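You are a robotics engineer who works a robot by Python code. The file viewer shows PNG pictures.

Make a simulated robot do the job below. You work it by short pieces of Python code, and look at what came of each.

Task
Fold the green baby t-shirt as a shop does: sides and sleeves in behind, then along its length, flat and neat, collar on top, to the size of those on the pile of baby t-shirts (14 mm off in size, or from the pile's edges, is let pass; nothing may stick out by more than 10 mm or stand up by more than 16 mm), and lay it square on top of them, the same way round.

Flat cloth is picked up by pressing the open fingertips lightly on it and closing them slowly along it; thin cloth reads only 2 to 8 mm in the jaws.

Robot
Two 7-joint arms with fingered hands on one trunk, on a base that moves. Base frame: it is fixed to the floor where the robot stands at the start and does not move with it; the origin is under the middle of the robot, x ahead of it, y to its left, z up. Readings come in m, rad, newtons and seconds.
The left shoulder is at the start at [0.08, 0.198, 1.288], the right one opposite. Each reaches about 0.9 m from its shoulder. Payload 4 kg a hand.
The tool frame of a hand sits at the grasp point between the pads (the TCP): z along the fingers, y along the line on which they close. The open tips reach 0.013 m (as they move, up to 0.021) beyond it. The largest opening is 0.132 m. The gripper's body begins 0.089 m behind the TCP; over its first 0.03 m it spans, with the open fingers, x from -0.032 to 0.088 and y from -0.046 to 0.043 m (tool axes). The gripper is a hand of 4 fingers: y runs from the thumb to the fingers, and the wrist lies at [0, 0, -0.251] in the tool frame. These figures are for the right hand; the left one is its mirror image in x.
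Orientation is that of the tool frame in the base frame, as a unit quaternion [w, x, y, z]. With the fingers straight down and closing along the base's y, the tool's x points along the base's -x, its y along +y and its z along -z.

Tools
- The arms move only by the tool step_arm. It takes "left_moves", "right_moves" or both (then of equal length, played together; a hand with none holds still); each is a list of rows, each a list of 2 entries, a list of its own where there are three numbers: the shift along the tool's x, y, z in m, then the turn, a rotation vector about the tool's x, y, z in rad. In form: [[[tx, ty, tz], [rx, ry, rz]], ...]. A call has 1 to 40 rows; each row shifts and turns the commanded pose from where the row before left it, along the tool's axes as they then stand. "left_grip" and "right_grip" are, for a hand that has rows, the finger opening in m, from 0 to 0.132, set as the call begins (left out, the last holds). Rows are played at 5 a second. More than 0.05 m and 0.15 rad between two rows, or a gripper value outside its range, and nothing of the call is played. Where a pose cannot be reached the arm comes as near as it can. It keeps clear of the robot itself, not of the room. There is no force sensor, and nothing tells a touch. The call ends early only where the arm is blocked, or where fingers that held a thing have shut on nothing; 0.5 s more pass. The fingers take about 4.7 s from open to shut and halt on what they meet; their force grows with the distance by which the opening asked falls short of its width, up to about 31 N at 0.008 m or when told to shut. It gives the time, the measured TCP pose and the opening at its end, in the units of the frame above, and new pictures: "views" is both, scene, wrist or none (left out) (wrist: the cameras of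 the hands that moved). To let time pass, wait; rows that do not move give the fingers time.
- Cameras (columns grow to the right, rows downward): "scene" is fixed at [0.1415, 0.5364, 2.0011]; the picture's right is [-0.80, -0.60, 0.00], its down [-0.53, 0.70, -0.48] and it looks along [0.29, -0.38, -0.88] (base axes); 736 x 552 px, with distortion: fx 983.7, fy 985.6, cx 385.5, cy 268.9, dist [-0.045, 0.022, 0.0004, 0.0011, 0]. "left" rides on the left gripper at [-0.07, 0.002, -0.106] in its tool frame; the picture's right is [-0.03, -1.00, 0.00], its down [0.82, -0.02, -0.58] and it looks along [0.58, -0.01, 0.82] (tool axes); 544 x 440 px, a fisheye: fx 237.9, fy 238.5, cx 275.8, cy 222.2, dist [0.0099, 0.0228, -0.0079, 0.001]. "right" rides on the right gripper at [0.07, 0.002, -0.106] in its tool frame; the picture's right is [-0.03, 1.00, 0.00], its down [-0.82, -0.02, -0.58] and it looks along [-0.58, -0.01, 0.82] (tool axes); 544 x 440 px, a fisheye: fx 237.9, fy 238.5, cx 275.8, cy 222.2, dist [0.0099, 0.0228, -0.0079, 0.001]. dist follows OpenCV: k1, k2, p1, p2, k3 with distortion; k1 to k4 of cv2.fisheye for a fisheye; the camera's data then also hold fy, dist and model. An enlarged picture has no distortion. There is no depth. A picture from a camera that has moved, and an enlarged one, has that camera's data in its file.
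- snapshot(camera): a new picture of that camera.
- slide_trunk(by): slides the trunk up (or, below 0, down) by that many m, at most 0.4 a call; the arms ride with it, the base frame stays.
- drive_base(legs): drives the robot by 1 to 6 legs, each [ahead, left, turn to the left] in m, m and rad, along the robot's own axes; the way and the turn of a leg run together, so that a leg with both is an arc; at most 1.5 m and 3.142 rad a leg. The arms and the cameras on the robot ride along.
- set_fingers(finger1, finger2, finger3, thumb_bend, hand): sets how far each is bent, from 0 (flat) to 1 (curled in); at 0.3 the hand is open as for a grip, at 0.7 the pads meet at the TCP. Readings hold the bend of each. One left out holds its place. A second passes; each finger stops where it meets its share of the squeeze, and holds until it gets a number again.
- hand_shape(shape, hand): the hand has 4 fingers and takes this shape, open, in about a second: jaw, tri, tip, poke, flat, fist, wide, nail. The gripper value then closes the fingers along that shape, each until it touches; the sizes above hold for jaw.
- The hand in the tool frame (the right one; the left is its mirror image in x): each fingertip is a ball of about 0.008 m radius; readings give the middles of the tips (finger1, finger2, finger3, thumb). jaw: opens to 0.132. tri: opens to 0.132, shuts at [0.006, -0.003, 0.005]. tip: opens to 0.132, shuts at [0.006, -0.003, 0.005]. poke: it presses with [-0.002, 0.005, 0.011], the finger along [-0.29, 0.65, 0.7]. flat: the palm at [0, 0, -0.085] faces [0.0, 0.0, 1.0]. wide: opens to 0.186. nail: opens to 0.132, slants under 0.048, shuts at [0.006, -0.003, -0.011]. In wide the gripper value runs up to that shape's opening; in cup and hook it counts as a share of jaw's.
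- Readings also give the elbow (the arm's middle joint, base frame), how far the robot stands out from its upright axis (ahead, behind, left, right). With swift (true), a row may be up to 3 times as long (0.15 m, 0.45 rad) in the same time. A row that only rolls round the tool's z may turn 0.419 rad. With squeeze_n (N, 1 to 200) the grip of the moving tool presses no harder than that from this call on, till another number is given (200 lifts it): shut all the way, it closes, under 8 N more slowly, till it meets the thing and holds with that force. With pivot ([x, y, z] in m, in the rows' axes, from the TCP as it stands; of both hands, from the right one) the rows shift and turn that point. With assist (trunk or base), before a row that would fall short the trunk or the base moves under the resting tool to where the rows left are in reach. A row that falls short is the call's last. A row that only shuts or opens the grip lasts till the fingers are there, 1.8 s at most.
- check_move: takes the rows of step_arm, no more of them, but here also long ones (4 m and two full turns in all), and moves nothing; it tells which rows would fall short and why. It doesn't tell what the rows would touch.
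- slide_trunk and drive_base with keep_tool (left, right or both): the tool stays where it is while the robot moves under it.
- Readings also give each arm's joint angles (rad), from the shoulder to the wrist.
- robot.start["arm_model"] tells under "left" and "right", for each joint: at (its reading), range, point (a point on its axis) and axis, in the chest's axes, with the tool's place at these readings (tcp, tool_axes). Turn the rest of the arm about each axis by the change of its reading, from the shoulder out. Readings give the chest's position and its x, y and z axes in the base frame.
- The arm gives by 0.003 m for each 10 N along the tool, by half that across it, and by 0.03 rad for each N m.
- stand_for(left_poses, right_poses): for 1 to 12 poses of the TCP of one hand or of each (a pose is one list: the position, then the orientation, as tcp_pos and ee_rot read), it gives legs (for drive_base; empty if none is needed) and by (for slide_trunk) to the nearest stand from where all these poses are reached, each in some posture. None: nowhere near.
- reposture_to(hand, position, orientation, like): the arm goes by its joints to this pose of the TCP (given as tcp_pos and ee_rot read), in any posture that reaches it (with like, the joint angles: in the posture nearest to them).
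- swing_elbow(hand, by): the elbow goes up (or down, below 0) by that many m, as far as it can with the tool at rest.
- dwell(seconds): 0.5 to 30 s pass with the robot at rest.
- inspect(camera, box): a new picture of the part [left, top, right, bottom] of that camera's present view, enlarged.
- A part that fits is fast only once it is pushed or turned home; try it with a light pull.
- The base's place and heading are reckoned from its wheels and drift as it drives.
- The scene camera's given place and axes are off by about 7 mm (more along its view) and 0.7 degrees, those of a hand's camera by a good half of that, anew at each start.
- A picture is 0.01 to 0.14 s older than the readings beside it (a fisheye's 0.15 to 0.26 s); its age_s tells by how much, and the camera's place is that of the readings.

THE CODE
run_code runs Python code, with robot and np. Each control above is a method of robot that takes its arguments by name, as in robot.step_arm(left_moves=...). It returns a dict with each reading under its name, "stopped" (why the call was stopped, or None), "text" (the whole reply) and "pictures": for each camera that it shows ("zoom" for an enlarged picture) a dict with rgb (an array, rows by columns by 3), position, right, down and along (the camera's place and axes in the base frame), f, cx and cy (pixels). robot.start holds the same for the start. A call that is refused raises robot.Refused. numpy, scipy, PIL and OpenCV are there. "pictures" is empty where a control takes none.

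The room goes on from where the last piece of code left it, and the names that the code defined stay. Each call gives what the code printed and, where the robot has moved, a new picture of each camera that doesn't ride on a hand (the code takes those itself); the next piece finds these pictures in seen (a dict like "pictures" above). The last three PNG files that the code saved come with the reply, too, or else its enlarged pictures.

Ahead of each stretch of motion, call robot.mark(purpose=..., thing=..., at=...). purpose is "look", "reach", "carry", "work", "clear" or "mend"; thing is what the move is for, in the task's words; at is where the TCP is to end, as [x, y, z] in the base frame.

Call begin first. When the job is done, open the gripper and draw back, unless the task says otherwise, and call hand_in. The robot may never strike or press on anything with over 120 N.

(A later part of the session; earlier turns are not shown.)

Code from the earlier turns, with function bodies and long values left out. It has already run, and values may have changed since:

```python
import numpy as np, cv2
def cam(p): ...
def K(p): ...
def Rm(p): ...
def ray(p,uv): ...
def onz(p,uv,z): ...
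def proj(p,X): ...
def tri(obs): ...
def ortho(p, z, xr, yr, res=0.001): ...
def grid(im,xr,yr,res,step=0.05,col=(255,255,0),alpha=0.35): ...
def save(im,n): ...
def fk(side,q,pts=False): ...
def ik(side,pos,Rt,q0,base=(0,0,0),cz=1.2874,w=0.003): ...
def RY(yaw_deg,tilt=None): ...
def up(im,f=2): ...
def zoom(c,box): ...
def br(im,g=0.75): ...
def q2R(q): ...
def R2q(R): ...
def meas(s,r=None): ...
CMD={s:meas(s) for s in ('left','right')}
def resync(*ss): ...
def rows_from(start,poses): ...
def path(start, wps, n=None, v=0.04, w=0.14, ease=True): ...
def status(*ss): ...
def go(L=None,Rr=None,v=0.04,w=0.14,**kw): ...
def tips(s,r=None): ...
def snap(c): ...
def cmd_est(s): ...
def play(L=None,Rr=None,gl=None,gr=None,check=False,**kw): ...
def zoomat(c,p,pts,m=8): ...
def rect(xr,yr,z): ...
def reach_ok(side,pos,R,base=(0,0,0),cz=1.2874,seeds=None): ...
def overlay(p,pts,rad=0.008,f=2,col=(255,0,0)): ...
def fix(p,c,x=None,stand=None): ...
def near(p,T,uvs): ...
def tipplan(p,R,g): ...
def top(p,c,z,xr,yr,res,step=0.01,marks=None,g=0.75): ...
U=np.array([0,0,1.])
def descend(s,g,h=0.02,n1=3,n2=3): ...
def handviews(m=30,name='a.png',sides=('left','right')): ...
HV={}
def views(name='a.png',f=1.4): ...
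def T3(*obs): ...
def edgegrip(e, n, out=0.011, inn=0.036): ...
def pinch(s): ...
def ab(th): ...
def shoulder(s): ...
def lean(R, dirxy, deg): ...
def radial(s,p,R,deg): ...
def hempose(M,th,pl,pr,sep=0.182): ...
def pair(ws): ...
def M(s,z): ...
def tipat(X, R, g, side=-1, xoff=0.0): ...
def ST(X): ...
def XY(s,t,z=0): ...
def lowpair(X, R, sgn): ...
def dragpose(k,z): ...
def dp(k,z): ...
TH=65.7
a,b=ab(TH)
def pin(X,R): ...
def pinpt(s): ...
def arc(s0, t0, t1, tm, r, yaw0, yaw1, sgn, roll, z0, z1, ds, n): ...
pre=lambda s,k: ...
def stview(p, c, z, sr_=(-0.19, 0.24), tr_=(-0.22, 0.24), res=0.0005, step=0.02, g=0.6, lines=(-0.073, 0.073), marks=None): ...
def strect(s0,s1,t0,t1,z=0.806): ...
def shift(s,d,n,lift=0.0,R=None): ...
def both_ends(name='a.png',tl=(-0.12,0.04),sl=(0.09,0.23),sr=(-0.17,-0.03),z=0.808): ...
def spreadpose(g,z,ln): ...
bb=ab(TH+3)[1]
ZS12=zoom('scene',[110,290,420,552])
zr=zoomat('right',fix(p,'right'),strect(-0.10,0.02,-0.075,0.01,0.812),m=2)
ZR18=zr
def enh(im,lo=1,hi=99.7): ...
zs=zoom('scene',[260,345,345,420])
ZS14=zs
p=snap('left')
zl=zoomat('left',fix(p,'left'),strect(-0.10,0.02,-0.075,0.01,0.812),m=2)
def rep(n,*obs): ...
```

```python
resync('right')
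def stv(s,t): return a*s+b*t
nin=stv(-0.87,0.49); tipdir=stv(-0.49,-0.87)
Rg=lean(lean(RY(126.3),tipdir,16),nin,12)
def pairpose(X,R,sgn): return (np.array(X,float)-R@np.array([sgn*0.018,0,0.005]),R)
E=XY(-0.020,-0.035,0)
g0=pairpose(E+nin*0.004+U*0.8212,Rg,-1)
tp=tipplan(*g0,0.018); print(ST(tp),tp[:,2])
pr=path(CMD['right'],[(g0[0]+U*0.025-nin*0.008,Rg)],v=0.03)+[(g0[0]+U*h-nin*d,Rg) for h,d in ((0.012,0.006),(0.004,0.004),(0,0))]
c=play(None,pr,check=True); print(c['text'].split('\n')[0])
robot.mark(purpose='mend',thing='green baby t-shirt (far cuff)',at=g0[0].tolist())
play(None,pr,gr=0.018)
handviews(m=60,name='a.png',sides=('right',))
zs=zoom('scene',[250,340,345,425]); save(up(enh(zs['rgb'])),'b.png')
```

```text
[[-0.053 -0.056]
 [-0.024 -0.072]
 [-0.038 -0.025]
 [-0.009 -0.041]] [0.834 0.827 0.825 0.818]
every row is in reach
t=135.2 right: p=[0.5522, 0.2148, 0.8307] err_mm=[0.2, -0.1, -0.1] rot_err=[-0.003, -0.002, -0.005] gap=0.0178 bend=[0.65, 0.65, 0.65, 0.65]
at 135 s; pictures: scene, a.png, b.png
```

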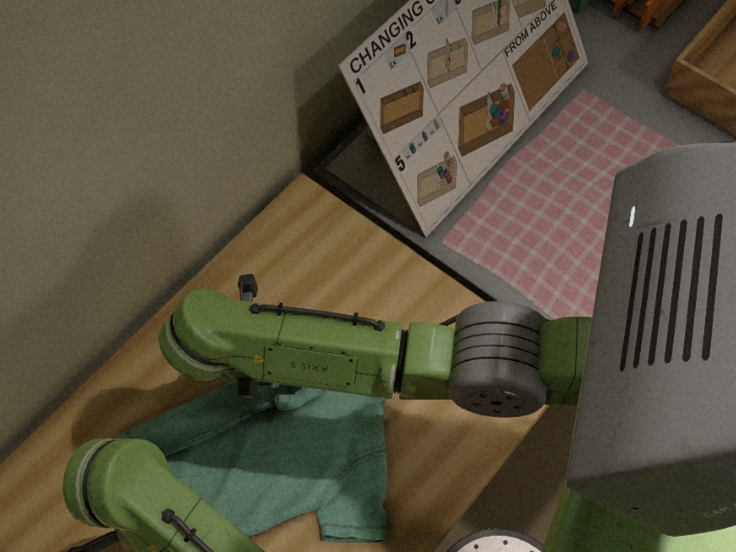

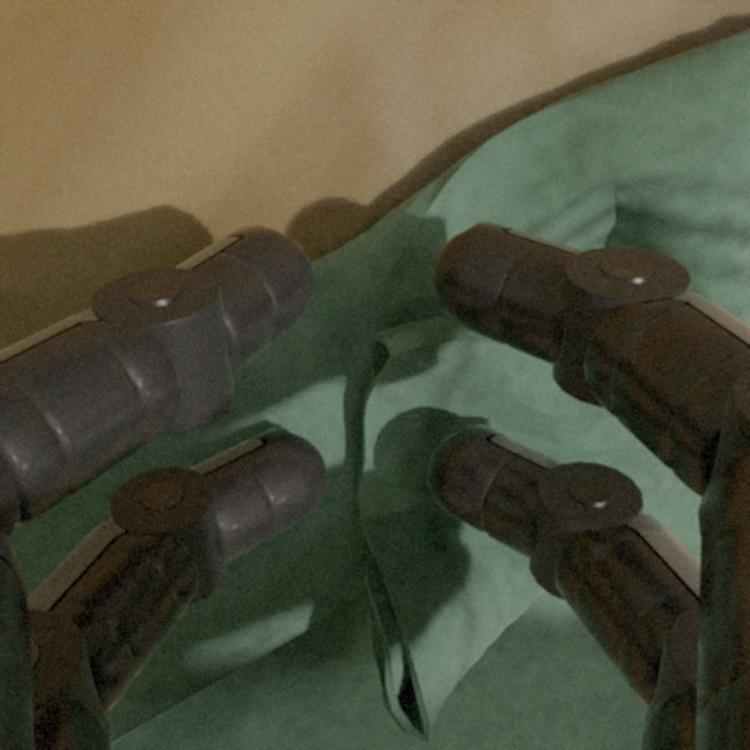

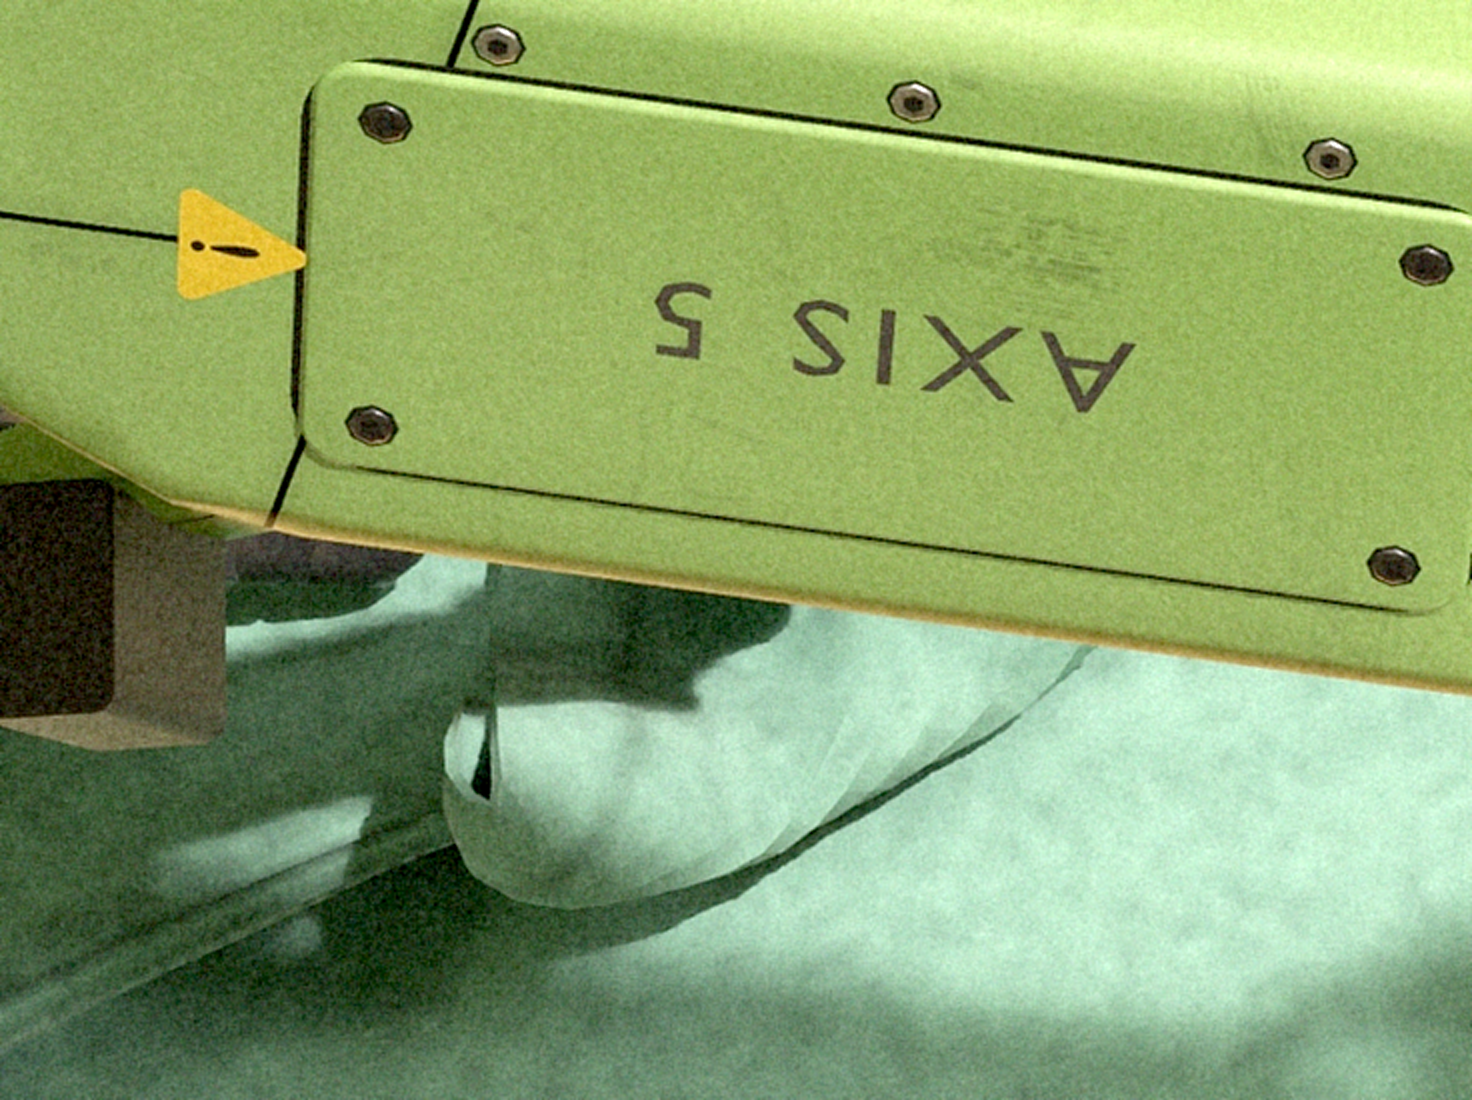

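```python
zc=HV['right'][1]; q1=fix(zc,'right'); q2=fix(ZR18,'right')
curve=np.array([(344,735),(410,785),(520,835),(610,900),(660,955),(740,1010),(812,1055)])/2
cv=np.concatenate([np.linspace(curve[i],curve[i+1],30) for i in range(len(curve)-1)])
for u in [(378,345),(366,420),(364,470),(364,515),(376,560),(397,650),(424,730)]:
    u=np.array(u)*544/750; zs_=np.arange(0.80,0.85,0.0005); X=np.array([onz(q1,u,z)[0] for z in zs_]); d=np.linalg.norm(proj(q2,X)[:,None]-cv[None],axis=2).min(1)
    i=d.argmin(); print(ST(X[i]).round(4),zs_[i].round(4),d[i].round(1))
print(ST(tips('right')),tips('right')[:,2])
```

```text
[-0.035 -0.053] 0.82 0.5
[-0.027 -0.043] 0.819 0.7
[-0.022 -0.035] 0.817 0.3
[-0.018 -0.028] 0.818 0.1
[-0.015 -0.022] 0.8235 0.6
[-0.011 -0.013] 0.8355 0.9
[-0.009 -0.004] 0.8445 0.2
[[-0.053 -0.056]
 [-0.037 -0.025]
 [-0.009 -0.042]
 [-0.025 -0.073]] [0.834 0.825 0.817 0.828]
at 135 s; pictures: none, as the robot has not moved
```

```python
p,R=CMD['right']; p1=p-tipdir*0.004-U*0.002
ydir=R[:,1]*np.sign(R[:,1]@nin)
pr=[(p1+nin*0.001,R)]+[(p1+nin*(0.001+0.007*k)-U*0.0005*k,R) for k in (0.35,0.7,1,1,1)]
play(None,pr,gr=0.0)
print(pinch('right'),ST(tips('right')),tips('right')[:,2])
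handviews(m=70,name='a.png',sides=('right',))
```

```text
t=136.9 right: p=[0.5428, 0.213, 0.8285] err_mm=[-0.4, -0.4, 0.2] rot_err=[-0.003, -0.002, -0.005] gap=0.0 bend=[0.7, 0.71, 0.71, 0.7]
[0.009 0.011] [[-0.051 -0.053]
 [-0.033 -0.023]
 [-0.024 -0.029]
 [-0.043 -0.058]] [0.829 0.819 0.817 0.828]
at 138 s; pictures: scene, a.png
```

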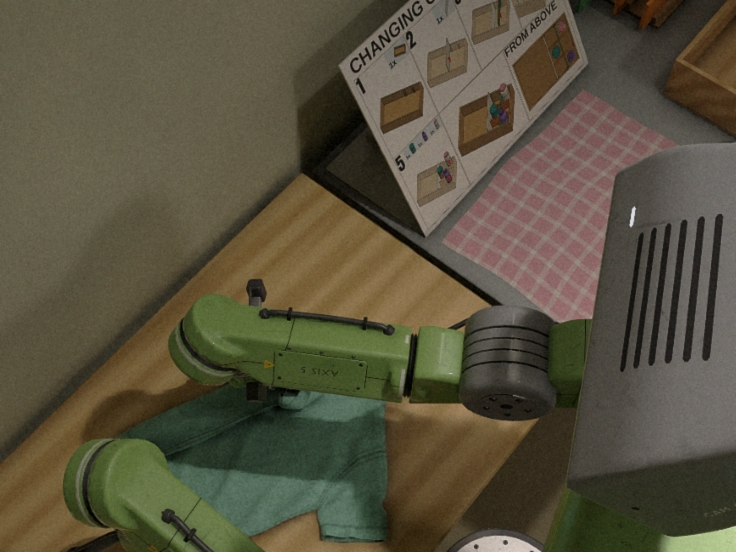

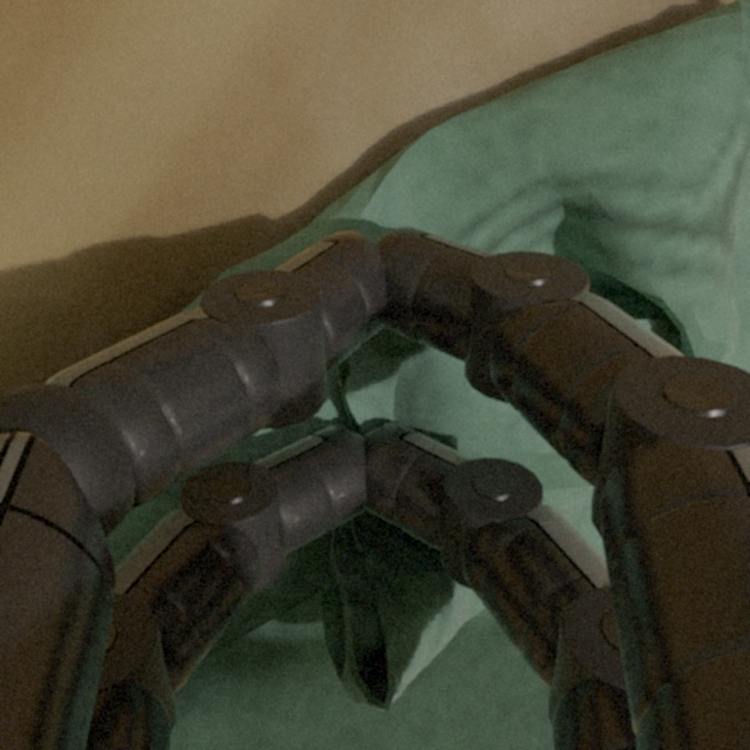

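```python
resync('right')
def cuffpose(s,t,z,psi,ln=16,roll=0):
    R=RY(psi); R=lean(R,R[:,0],ln); R=lean(R,-b,roll); return pairpose(XY(s,t,z),R,-1)
robot.mark(purpose='mend',thing='green baby t-shirt (turn the far cuff out flat)',at=XY(-0.04,0.025,0.83).tolist())
play(None,path(CMD['right'],[cuffpose(-0.029,-0.022,0.836,115,14)],n=4))
print(pinch('right'))
handviews(m=80,name='a.png',sides=('right',))
zs=zoom('scene',[250,340,345,425]); save(up(enh(zs['rgb'])),'b.png')
```

```text
t=139.4 right: p=[0.5354, 0.211, 0.8447] err_mm=[-0.1, -0.3, -0.5] rot_err=[0.002, -0.002, 0.001] gap=0.0 bend=[0.7, 0.71, 0.71, 0.7]
[0.009 0.009]
at 140 s; pictures: scene, a.png, b.png
```

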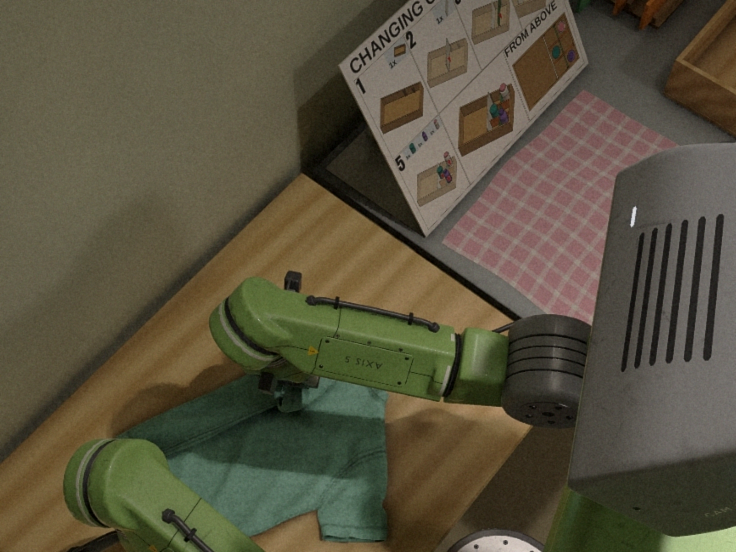

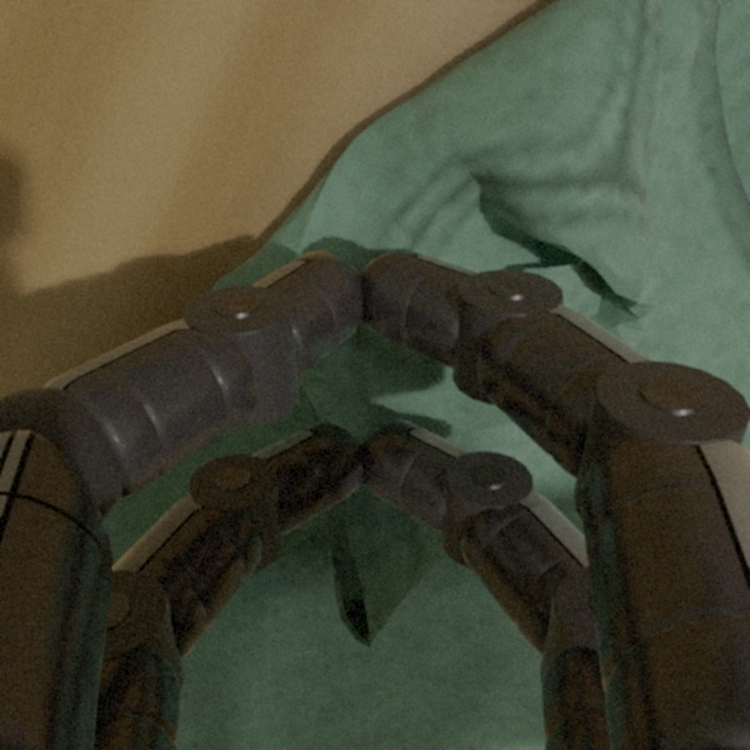

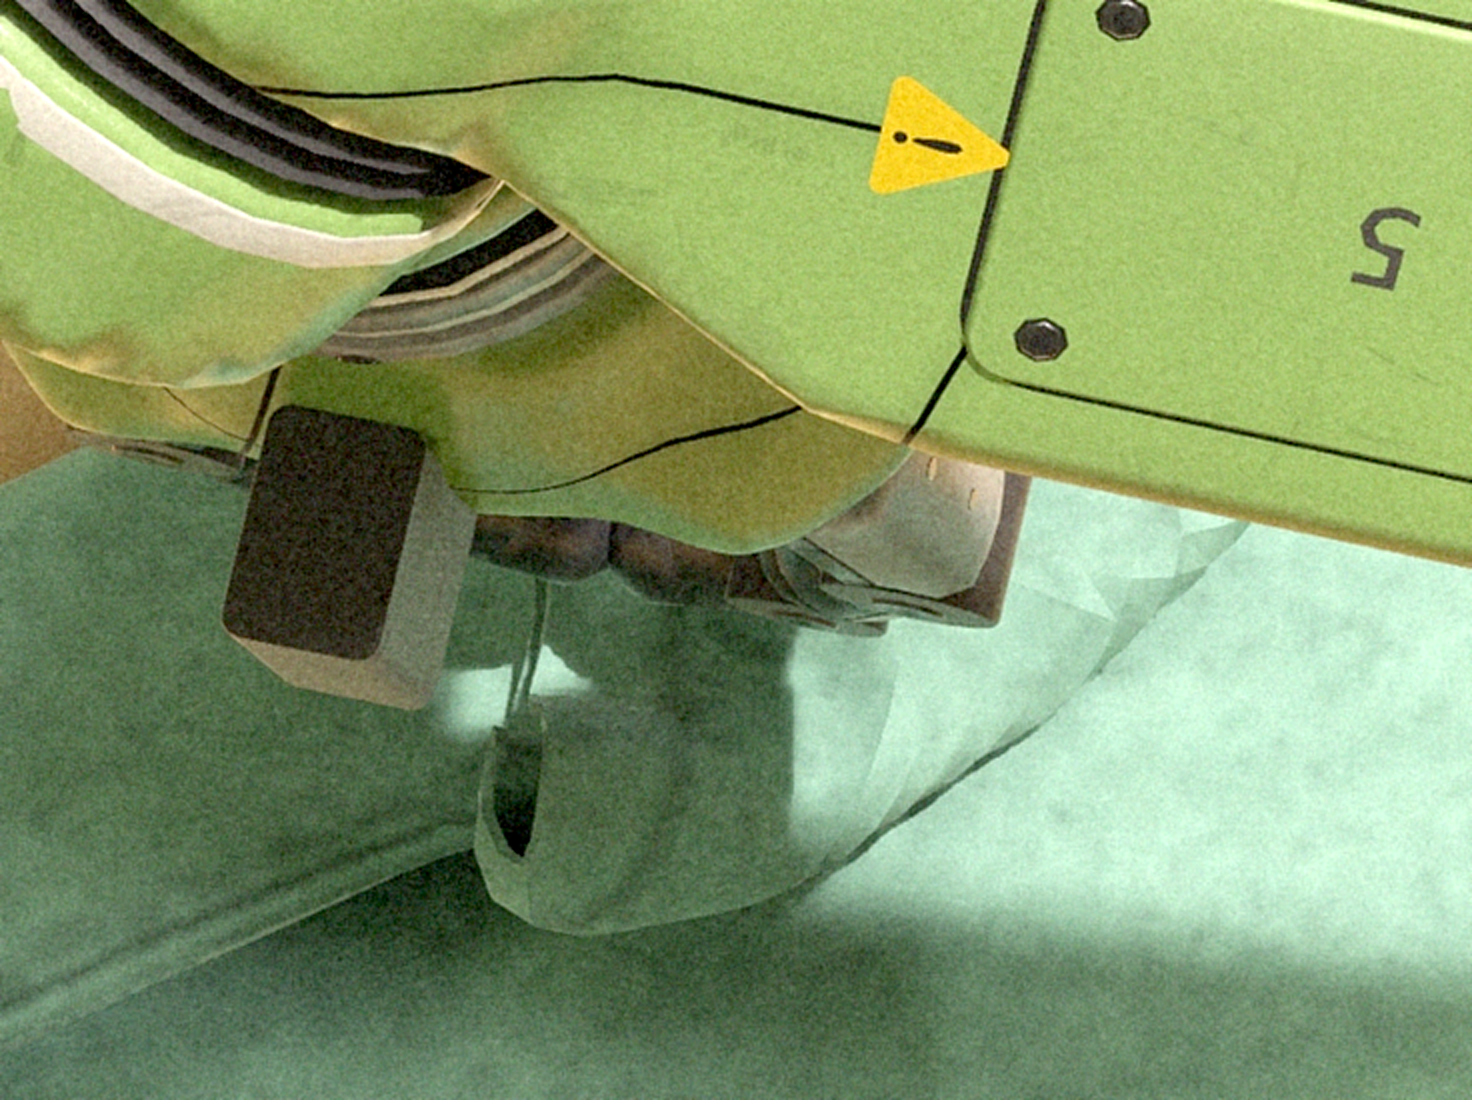

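```python
resync('right')
Rs=lean(lean(RY(122),tipdir,12),nin,28); G=0.036
def outer(s,t,z,R=Rs,g=G): return tipat(XY(s,t,z),R,g,-1,xoff=-0.018)
o=outer(0.004,-0.026,0.8165); tp=tipplan(*o,G); print(ST(tp),tp[:,2])
pr=path(CMD['right'],[(CMD['right'][0]+U*0.012,CMD['right'][1]),outer(0.008,-0.028,0.84),outer(0.007,-0.027,0.822)],v=0.02)
pr+=[outer(0.004,-0.026,0.8165),outer(-0.004,-0.0225,0.8165),outer(-0.012,-0.019,0.8165),outer(-0.019,-0.016,0.817),outer(-0.022,-0.015,0.818)]
print(play(None,pr,check=True)['text'].split('\n')[0],len(pr))
robot.mark(purpose='mend',thing='green baby t-shirt (far cuff)',at=pr[-1][0].tolist())
play(None,pr,gr=G)
print(ST(tips('right')),tips('right')[:,2])
handviews(m=60,name='a.png',sides=('right',))
zs=zoom('scene',[250,340,345,425]); save(up(enh(zs['rgb'])),'b.png')
```

```text
[[-0.051 -0.031]
 [-0.012 -0.057]
 [-0.034 -0.   ]
 [ 0.004 -0.026]] [0.848 0.824 0.84  0.817]
every row is in reach 11
t=142.6 right: p=[0.5174, 0.2123, 0.8378] err_mm=[-0.1, 0.8, -0.3] rot_err=[0.001, 0.002, 0.002] gap=0.0374 bend=[0.59, 0.59, 0.59, 0.58]
[[-0.076 -0.02 ]
 [-0.06   0.012]
 [-0.021 -0.014]
 [-0.037 -0.045]] [0.849 0.841 0.818 0.826]
at 143 s; pictures: scene, a.png, b.png
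```

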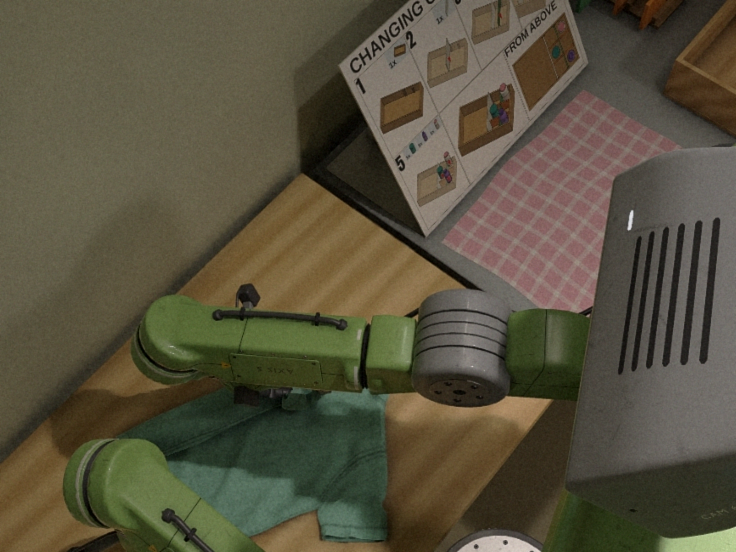

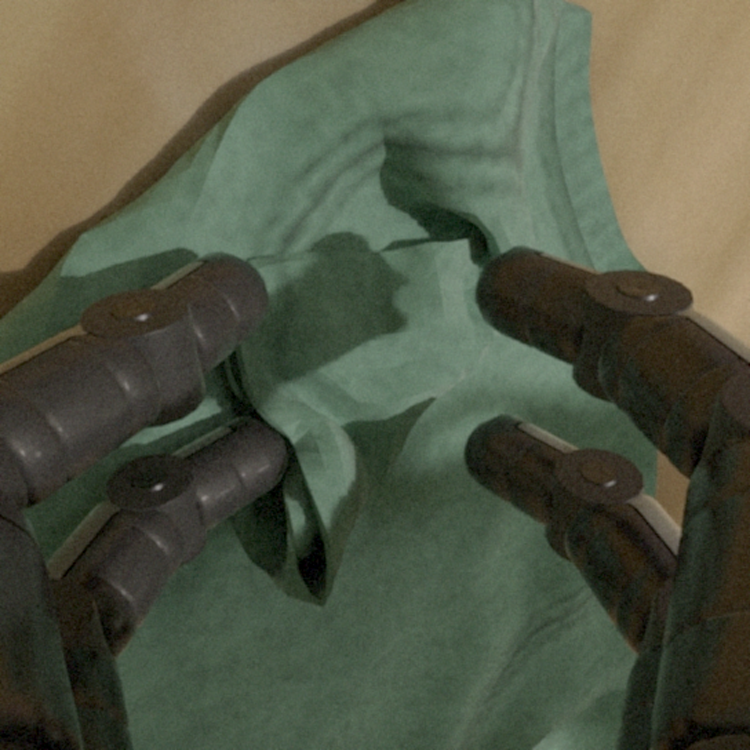

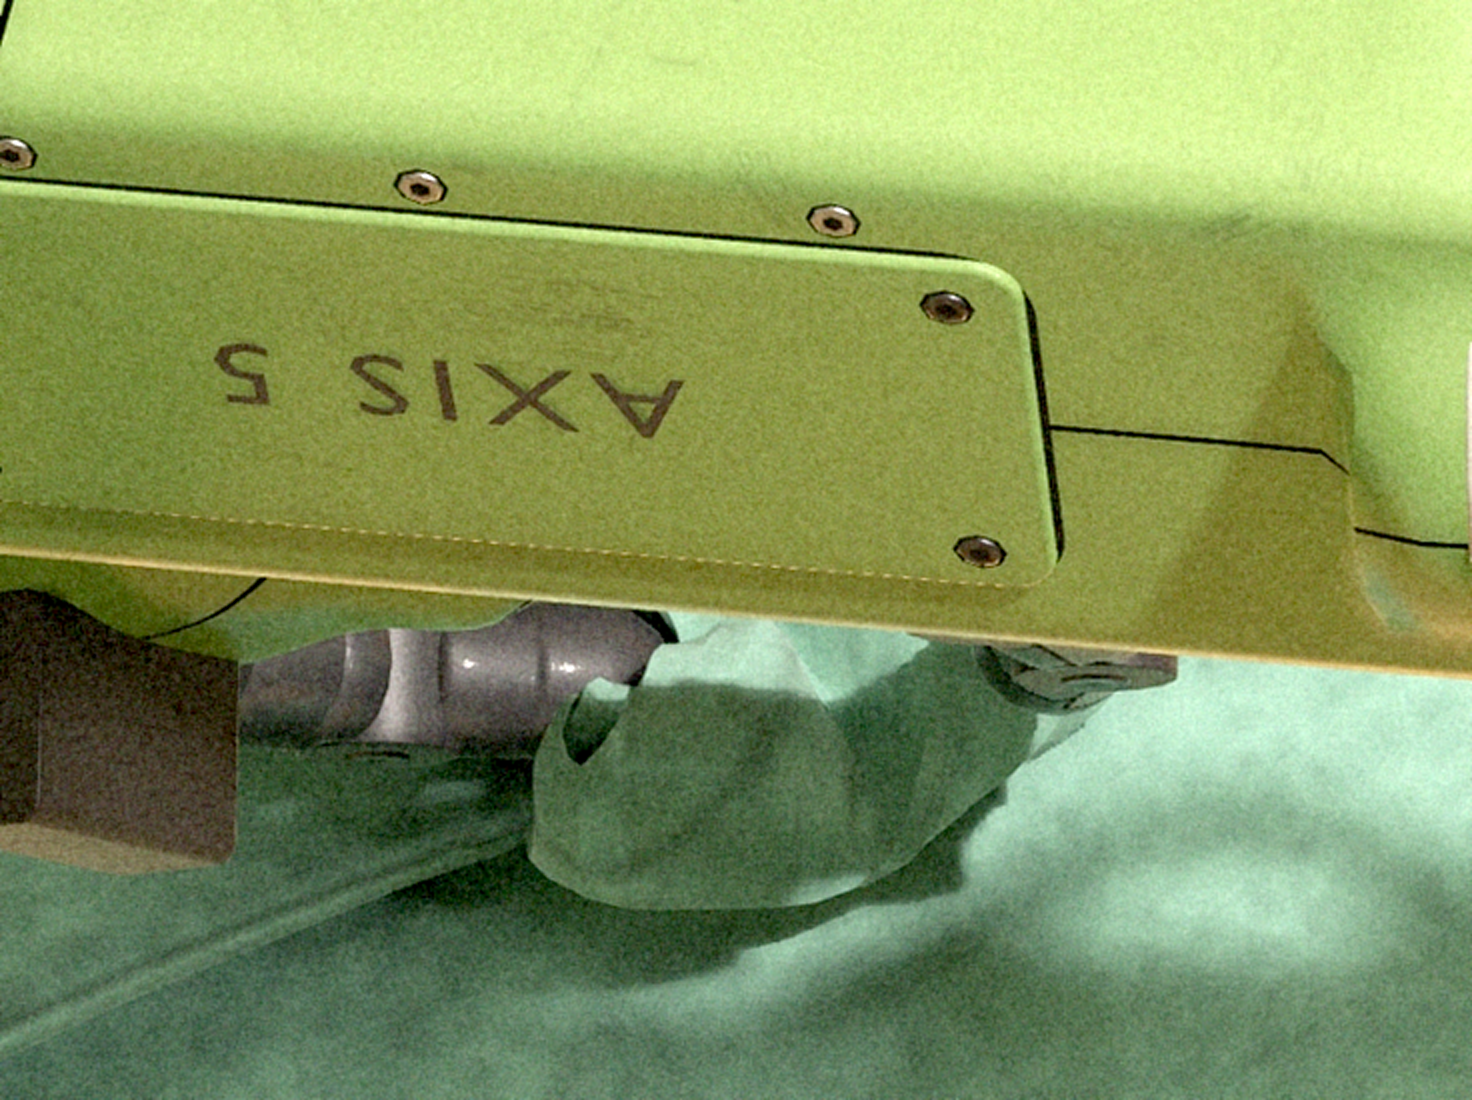

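```python
pr=[outer(-0.022+0.004*k,-0.015-0.006*k,0.818+0.002*k,Rs,G*(1-k)-0.002*k) for k in np.linspace(0,1,8)[1:]]; pr+=[pr[-1]]*2
play(None,pr,gr=0.0)
print(pinch('right'),ST(tips('right')),tips('right')[:,2])
handviews(m=80,name='a.png',sides=('right',))
zs=zoom('scene',[250,340,345,425]); save(up(enh(zs['rgb'])),'b.png')
```

```text
t=145.2 right: p=[0.5389, 0.2221, 0.8317] err_mm=[-0.1, 0.5, 0.3] rot_err=[-0.001, 0.003, 0.003] gap=0.0 bend=[0.7, 0.69, 0.7, 0.7]
[0.009 0.013] [[-0.044 -0.045]
 [-0.029 -0.014]
 [-0.019 -0.02 ]
 [-0.037 -0.05 ]] [0.833 0.824 0.818 0.83 ]
at 147 s; pictures: scene, a.png, b.png
```

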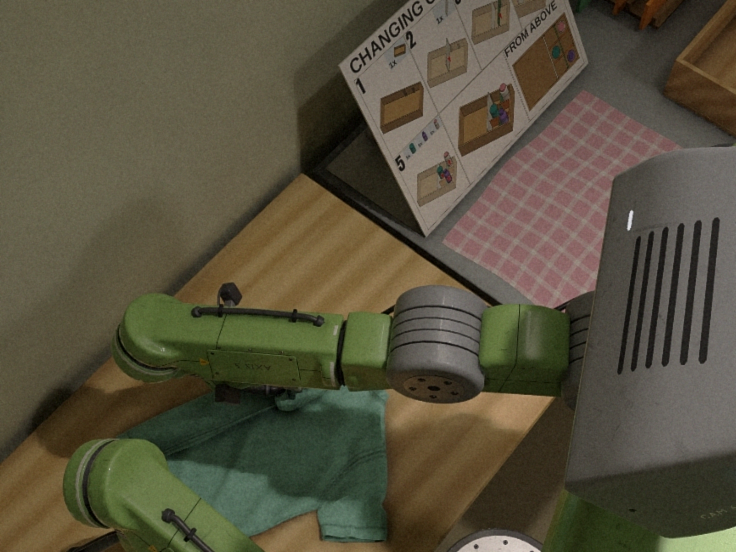

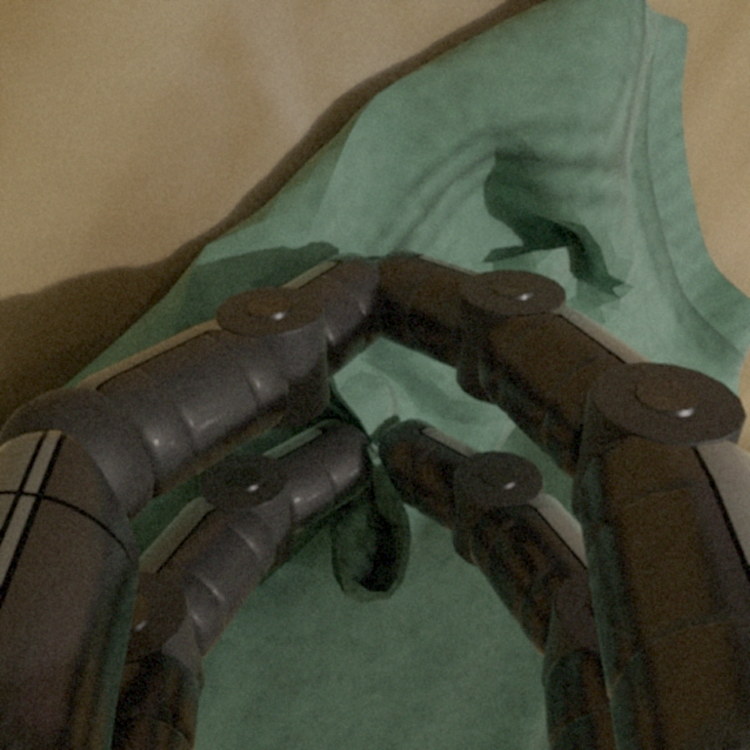

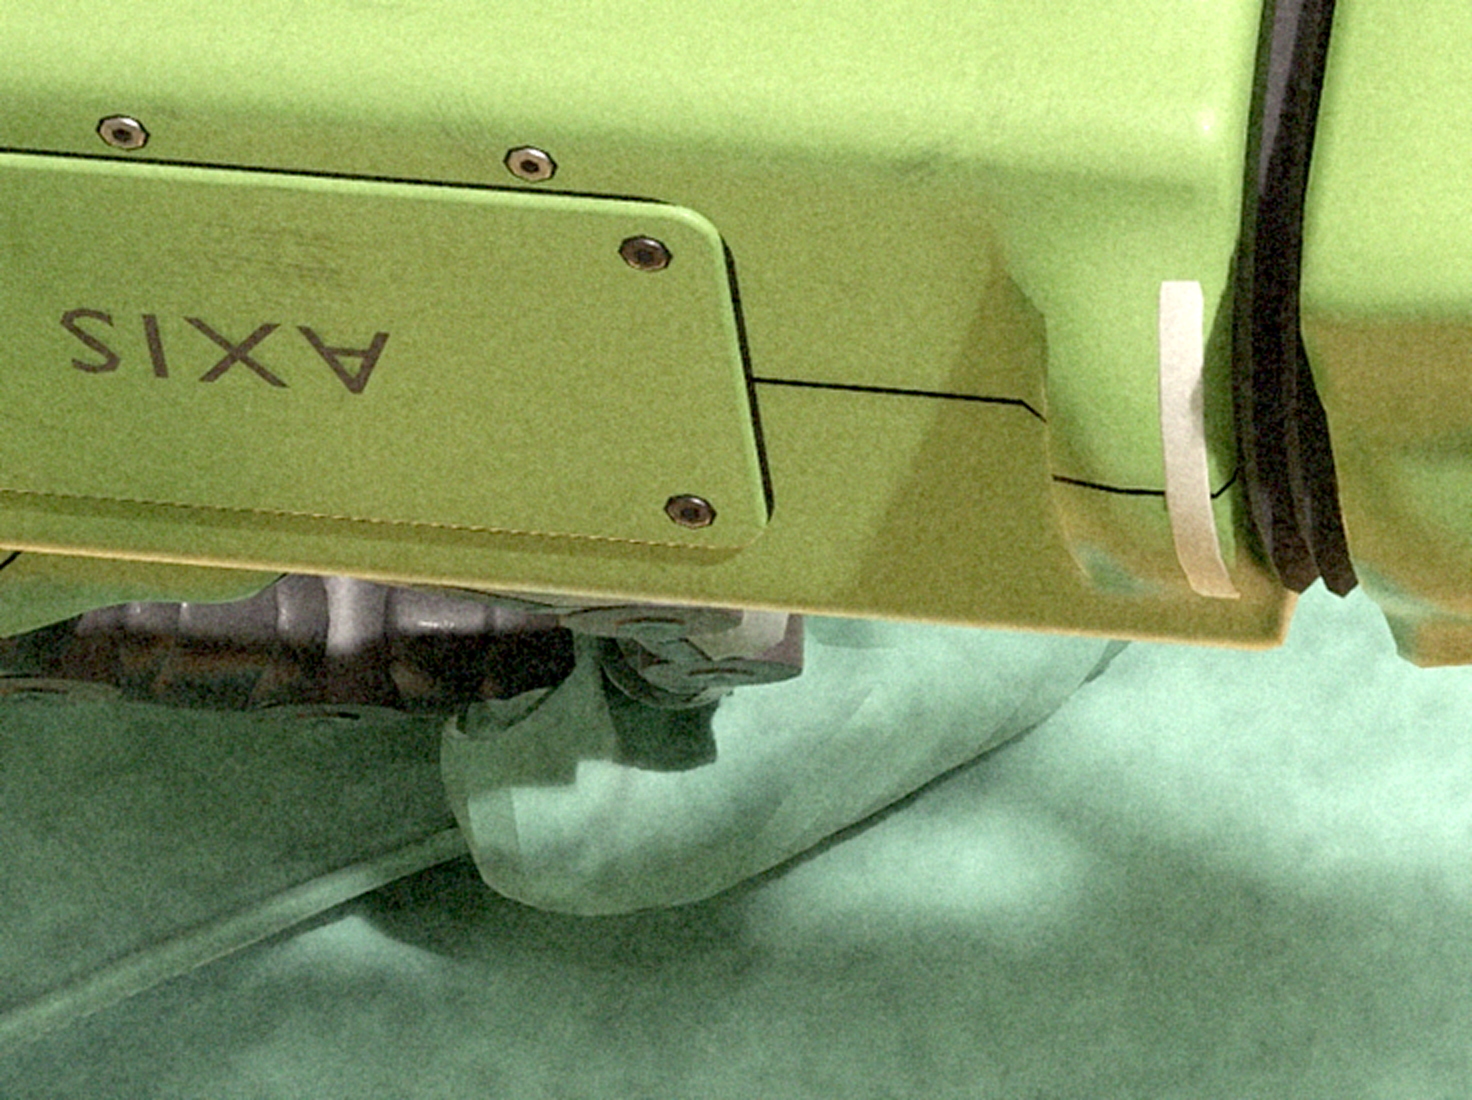

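```python
import inspect as _i
status()
```

```text
t=145.2 left: p=[0.4897, 0.4739, 0.8745] err_mm=[-0.1, 1.0, -0.5] rot_err=[-0.007, 0.0, -0.001] gap=0.0218 bend=[0.63, 0.63, 0.64, 0.64]
t=145.2 right: p=[0.5389, 0.2221, 0.8317] err_mm=[-0.1, 0.5, 0.3] rot_err=[-0.001, 0.003, 0.003] gap=0.0 bend=[0.7, 0.69, 0.7, 0.7]
at 147 s; pictures: none, as the robot has not moved
```

```python
ps=snap('scene'); zs=zoomat('scene',fix(ps,'scene'),strect(-0.19,0.24,-0.12,0.24),m=4)
save(stview(zs,'scene',0.806,(-0.19,0.24),(-0.12,0.24),0.0004,0.02),'a.png')
views('b.png')
pr_=snap('right'); zr=zoomat('right',fix(pr_,'right'),strect(-0.13,0.04,-0.09,0.08),m=4); save(br(zr['rgb'],0.7),'c.png')
print(pinch('right'), ST(tips('right')), tips('right')[:,2])
```

```text
[0.009 0.013] [[-0.044 -0.045]
 [-0.029 -0.014]
 [-0.019 -0.02 ]
 [-0.037 -0.05 ]] [0.833 0.824 0.818 0.83 ]
at 153 s; pictures: a.png, b.png, c.png
```

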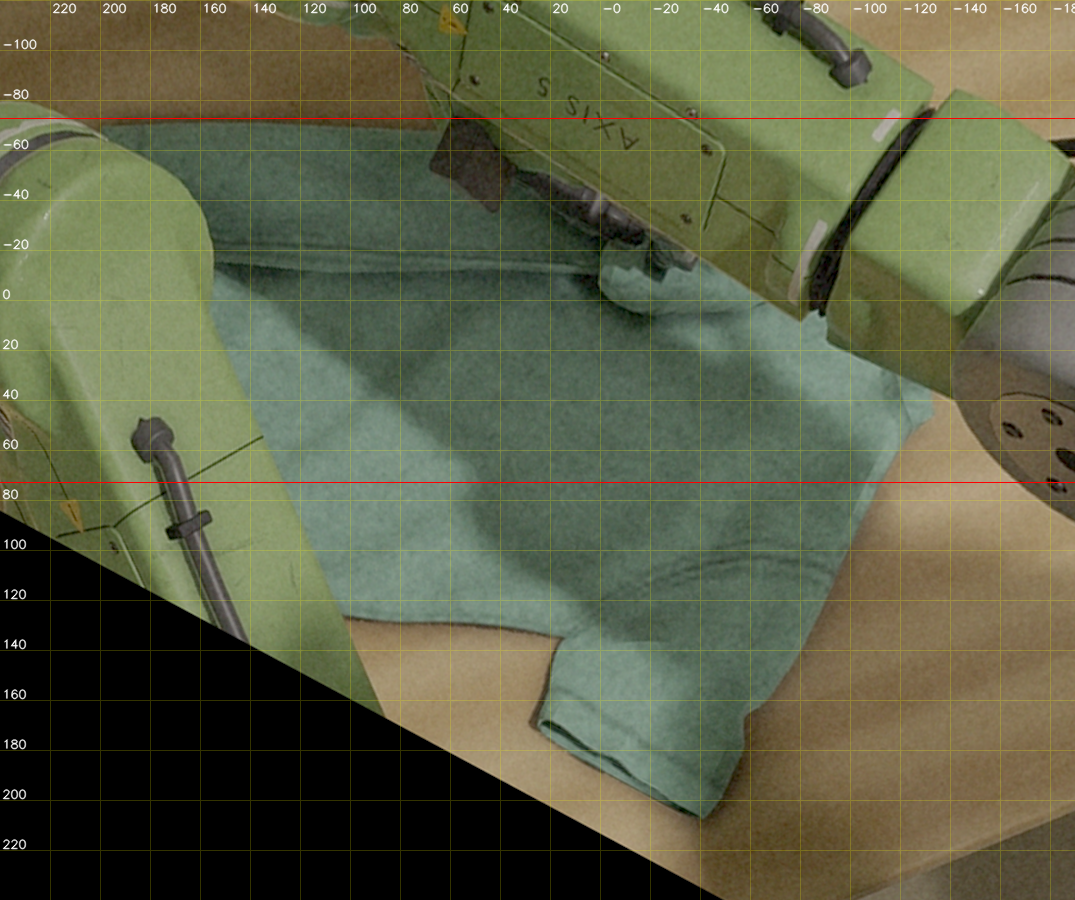

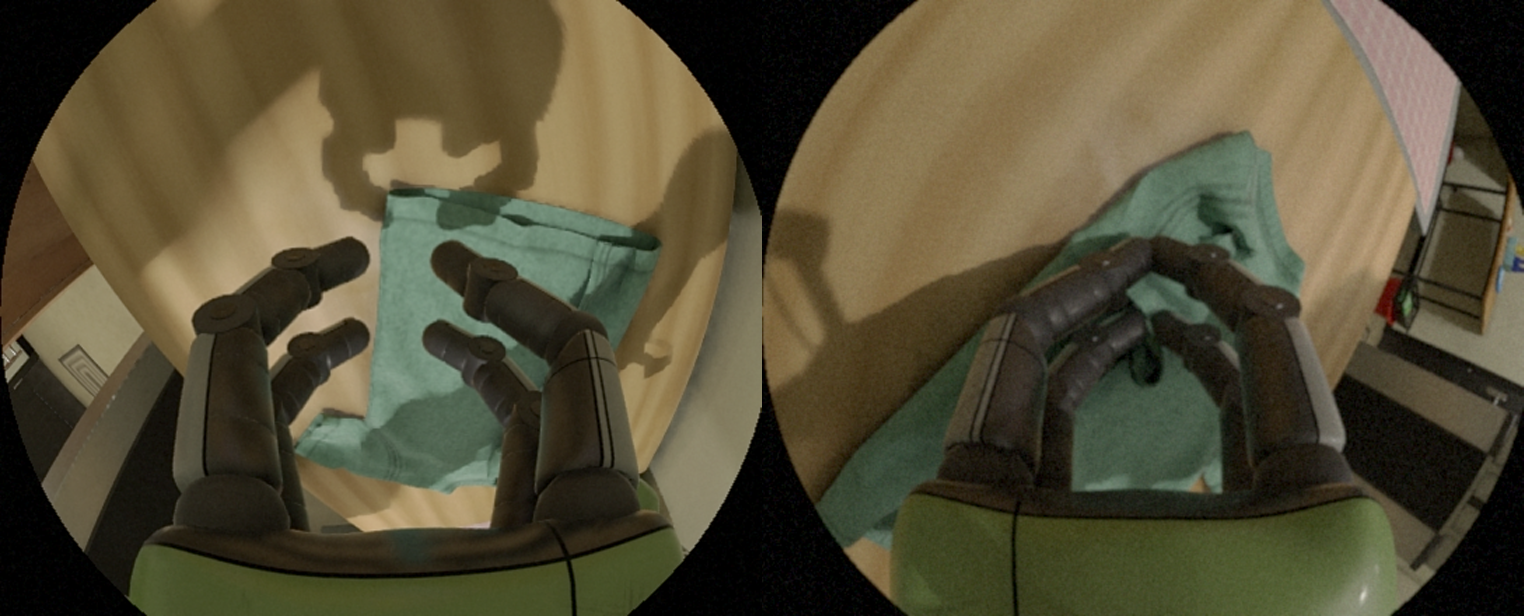

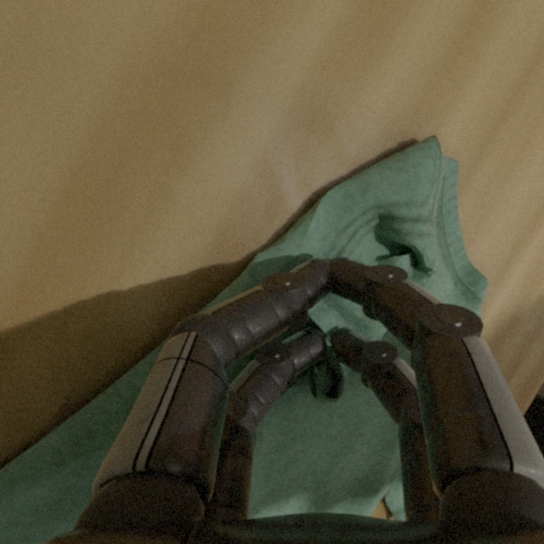

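```python
print(np.round(CMD['right'][1],2))
w1=cuffpose(-0.027,-0.004,0.838,100,ln=12,roll=15)
w2=cuffpose(-0.025,0.012,0.838,70,ln=12,roll=5)
w3=cuffpose(-0.022,0.028,0.822,39,ln=12,roll=-5)
for w in (w1,w2,w3): print(np.round(w[0],3), np.round(w[1][:,2],2))
c=go(Rr=[w1,w2,w3],v=0.02,check=True); print(c['text'][:300])
print(np.round(cuffpose(-0.024,-0.017,0.821,122,ln=12,roll=28)[1],2))
```

```text
[[ 0.6  -0.76 -0.25]
 [-0.77 -0.47 -0.44]
 [ 0.22  0.45 -0.86]]
[0.514 0.22  0.849] [ 0.26 -0.31 -0.91]
[0.493 0.228 0.847] [ 0.01 -0.23 -0.97]
[0.474 0.242 0.831] [-0.24 -0.1  -0.97]
every row is in reach
right fingertips at the last pose, as now bent (base frame): [[0.455, 0.235, 0.831], [0.481, 0.259, 0.821], [0.49, 0.248, 0.82], [0.461, 0.229, 0.831]]
[[ 0.34 -0.79  0.51]
 [-0.75 -0.56 -0.36]
 [ 0.57 -0.26 -0.78]]
at 155 s; pictures: scene
```

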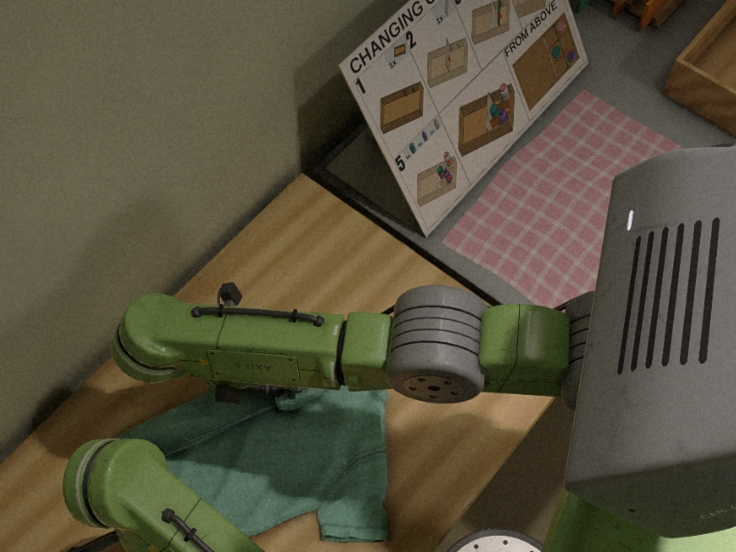

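```python
def cp(s,t,z,psi,ln=12,rho=0):
    R0_=RY(psi); R=lean(lean(R0_,R0_[:,0],ln),R0_[:,1],rho); return pairpose(XY(s,t,z),R,-1)
print(np.round(cp(-0.024,-0.017,0.821,122,12,28)[0],4),np.round(CMD['right'][0],4))
w1=cp(-0.025,-0.006,0.836,102,12,14)
w2=cp(-0.024,0.012,0.838,70,12,-4)
robot.mark(purpose='work',thing='far sleeve of the green baby t-shirt',at=[float(x) for x in cp(-0.022,0.028,0.822,39,12,-22)[0]])
r=go(Rr=[w1,w2],v=0.02); status('right'); print(pinch('right'))
ps=snap('scene'); zs=zoomat('scene',fix(ps,'scene'),strect(-0.17,0.08,-0.1,0.1),m=4)
save(stview(zs,'scene',0.81,(-0.17,0.08),(-0.1,0.1),0.00025,0.02),'a.png')
pr_=snap('right'); zr=zoomat('right',fix(pr_,'right'),strect(-0.13,0.04,-0.09,0.08),m=4); 
pl_=snap('left'); zl=zoomat('left',fix(pl_,'left'),np.vstack([strect(-0.13,0.04,-0.09,0.08),tips('right')]),m=4)
save(np.hstack([cv2.resize(br(z['rgb'],0.7),(750,750),interpolation=cv2.INTER_CUBIC) for z in (zl,zr)]),'b.png')
```

```text
[0.538 0.221 0.829] [0.539 0.222 0.831]
t=157.4 right: p=[0.4926, 0.2294, 0.8473] err_mm=[-0.9, 0.2, 0.7] rot_err=[0.001, -0.003, 0.005] gap=0.0 bend=[0.7, 0.7, 0.7, 0.7]
t=157.4 right: p=[0.4926, 0.2294, 0.8473] err_mm=[-0.9, 0.2, 0.7] rot_err=[0.001, -0.003, 0.005] gap=0.0 bend=[0.7, 0.7, 0.7, 0.7]
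[0.009 0.013]
at 160 s; pictures: scene, a.png, b.png
```

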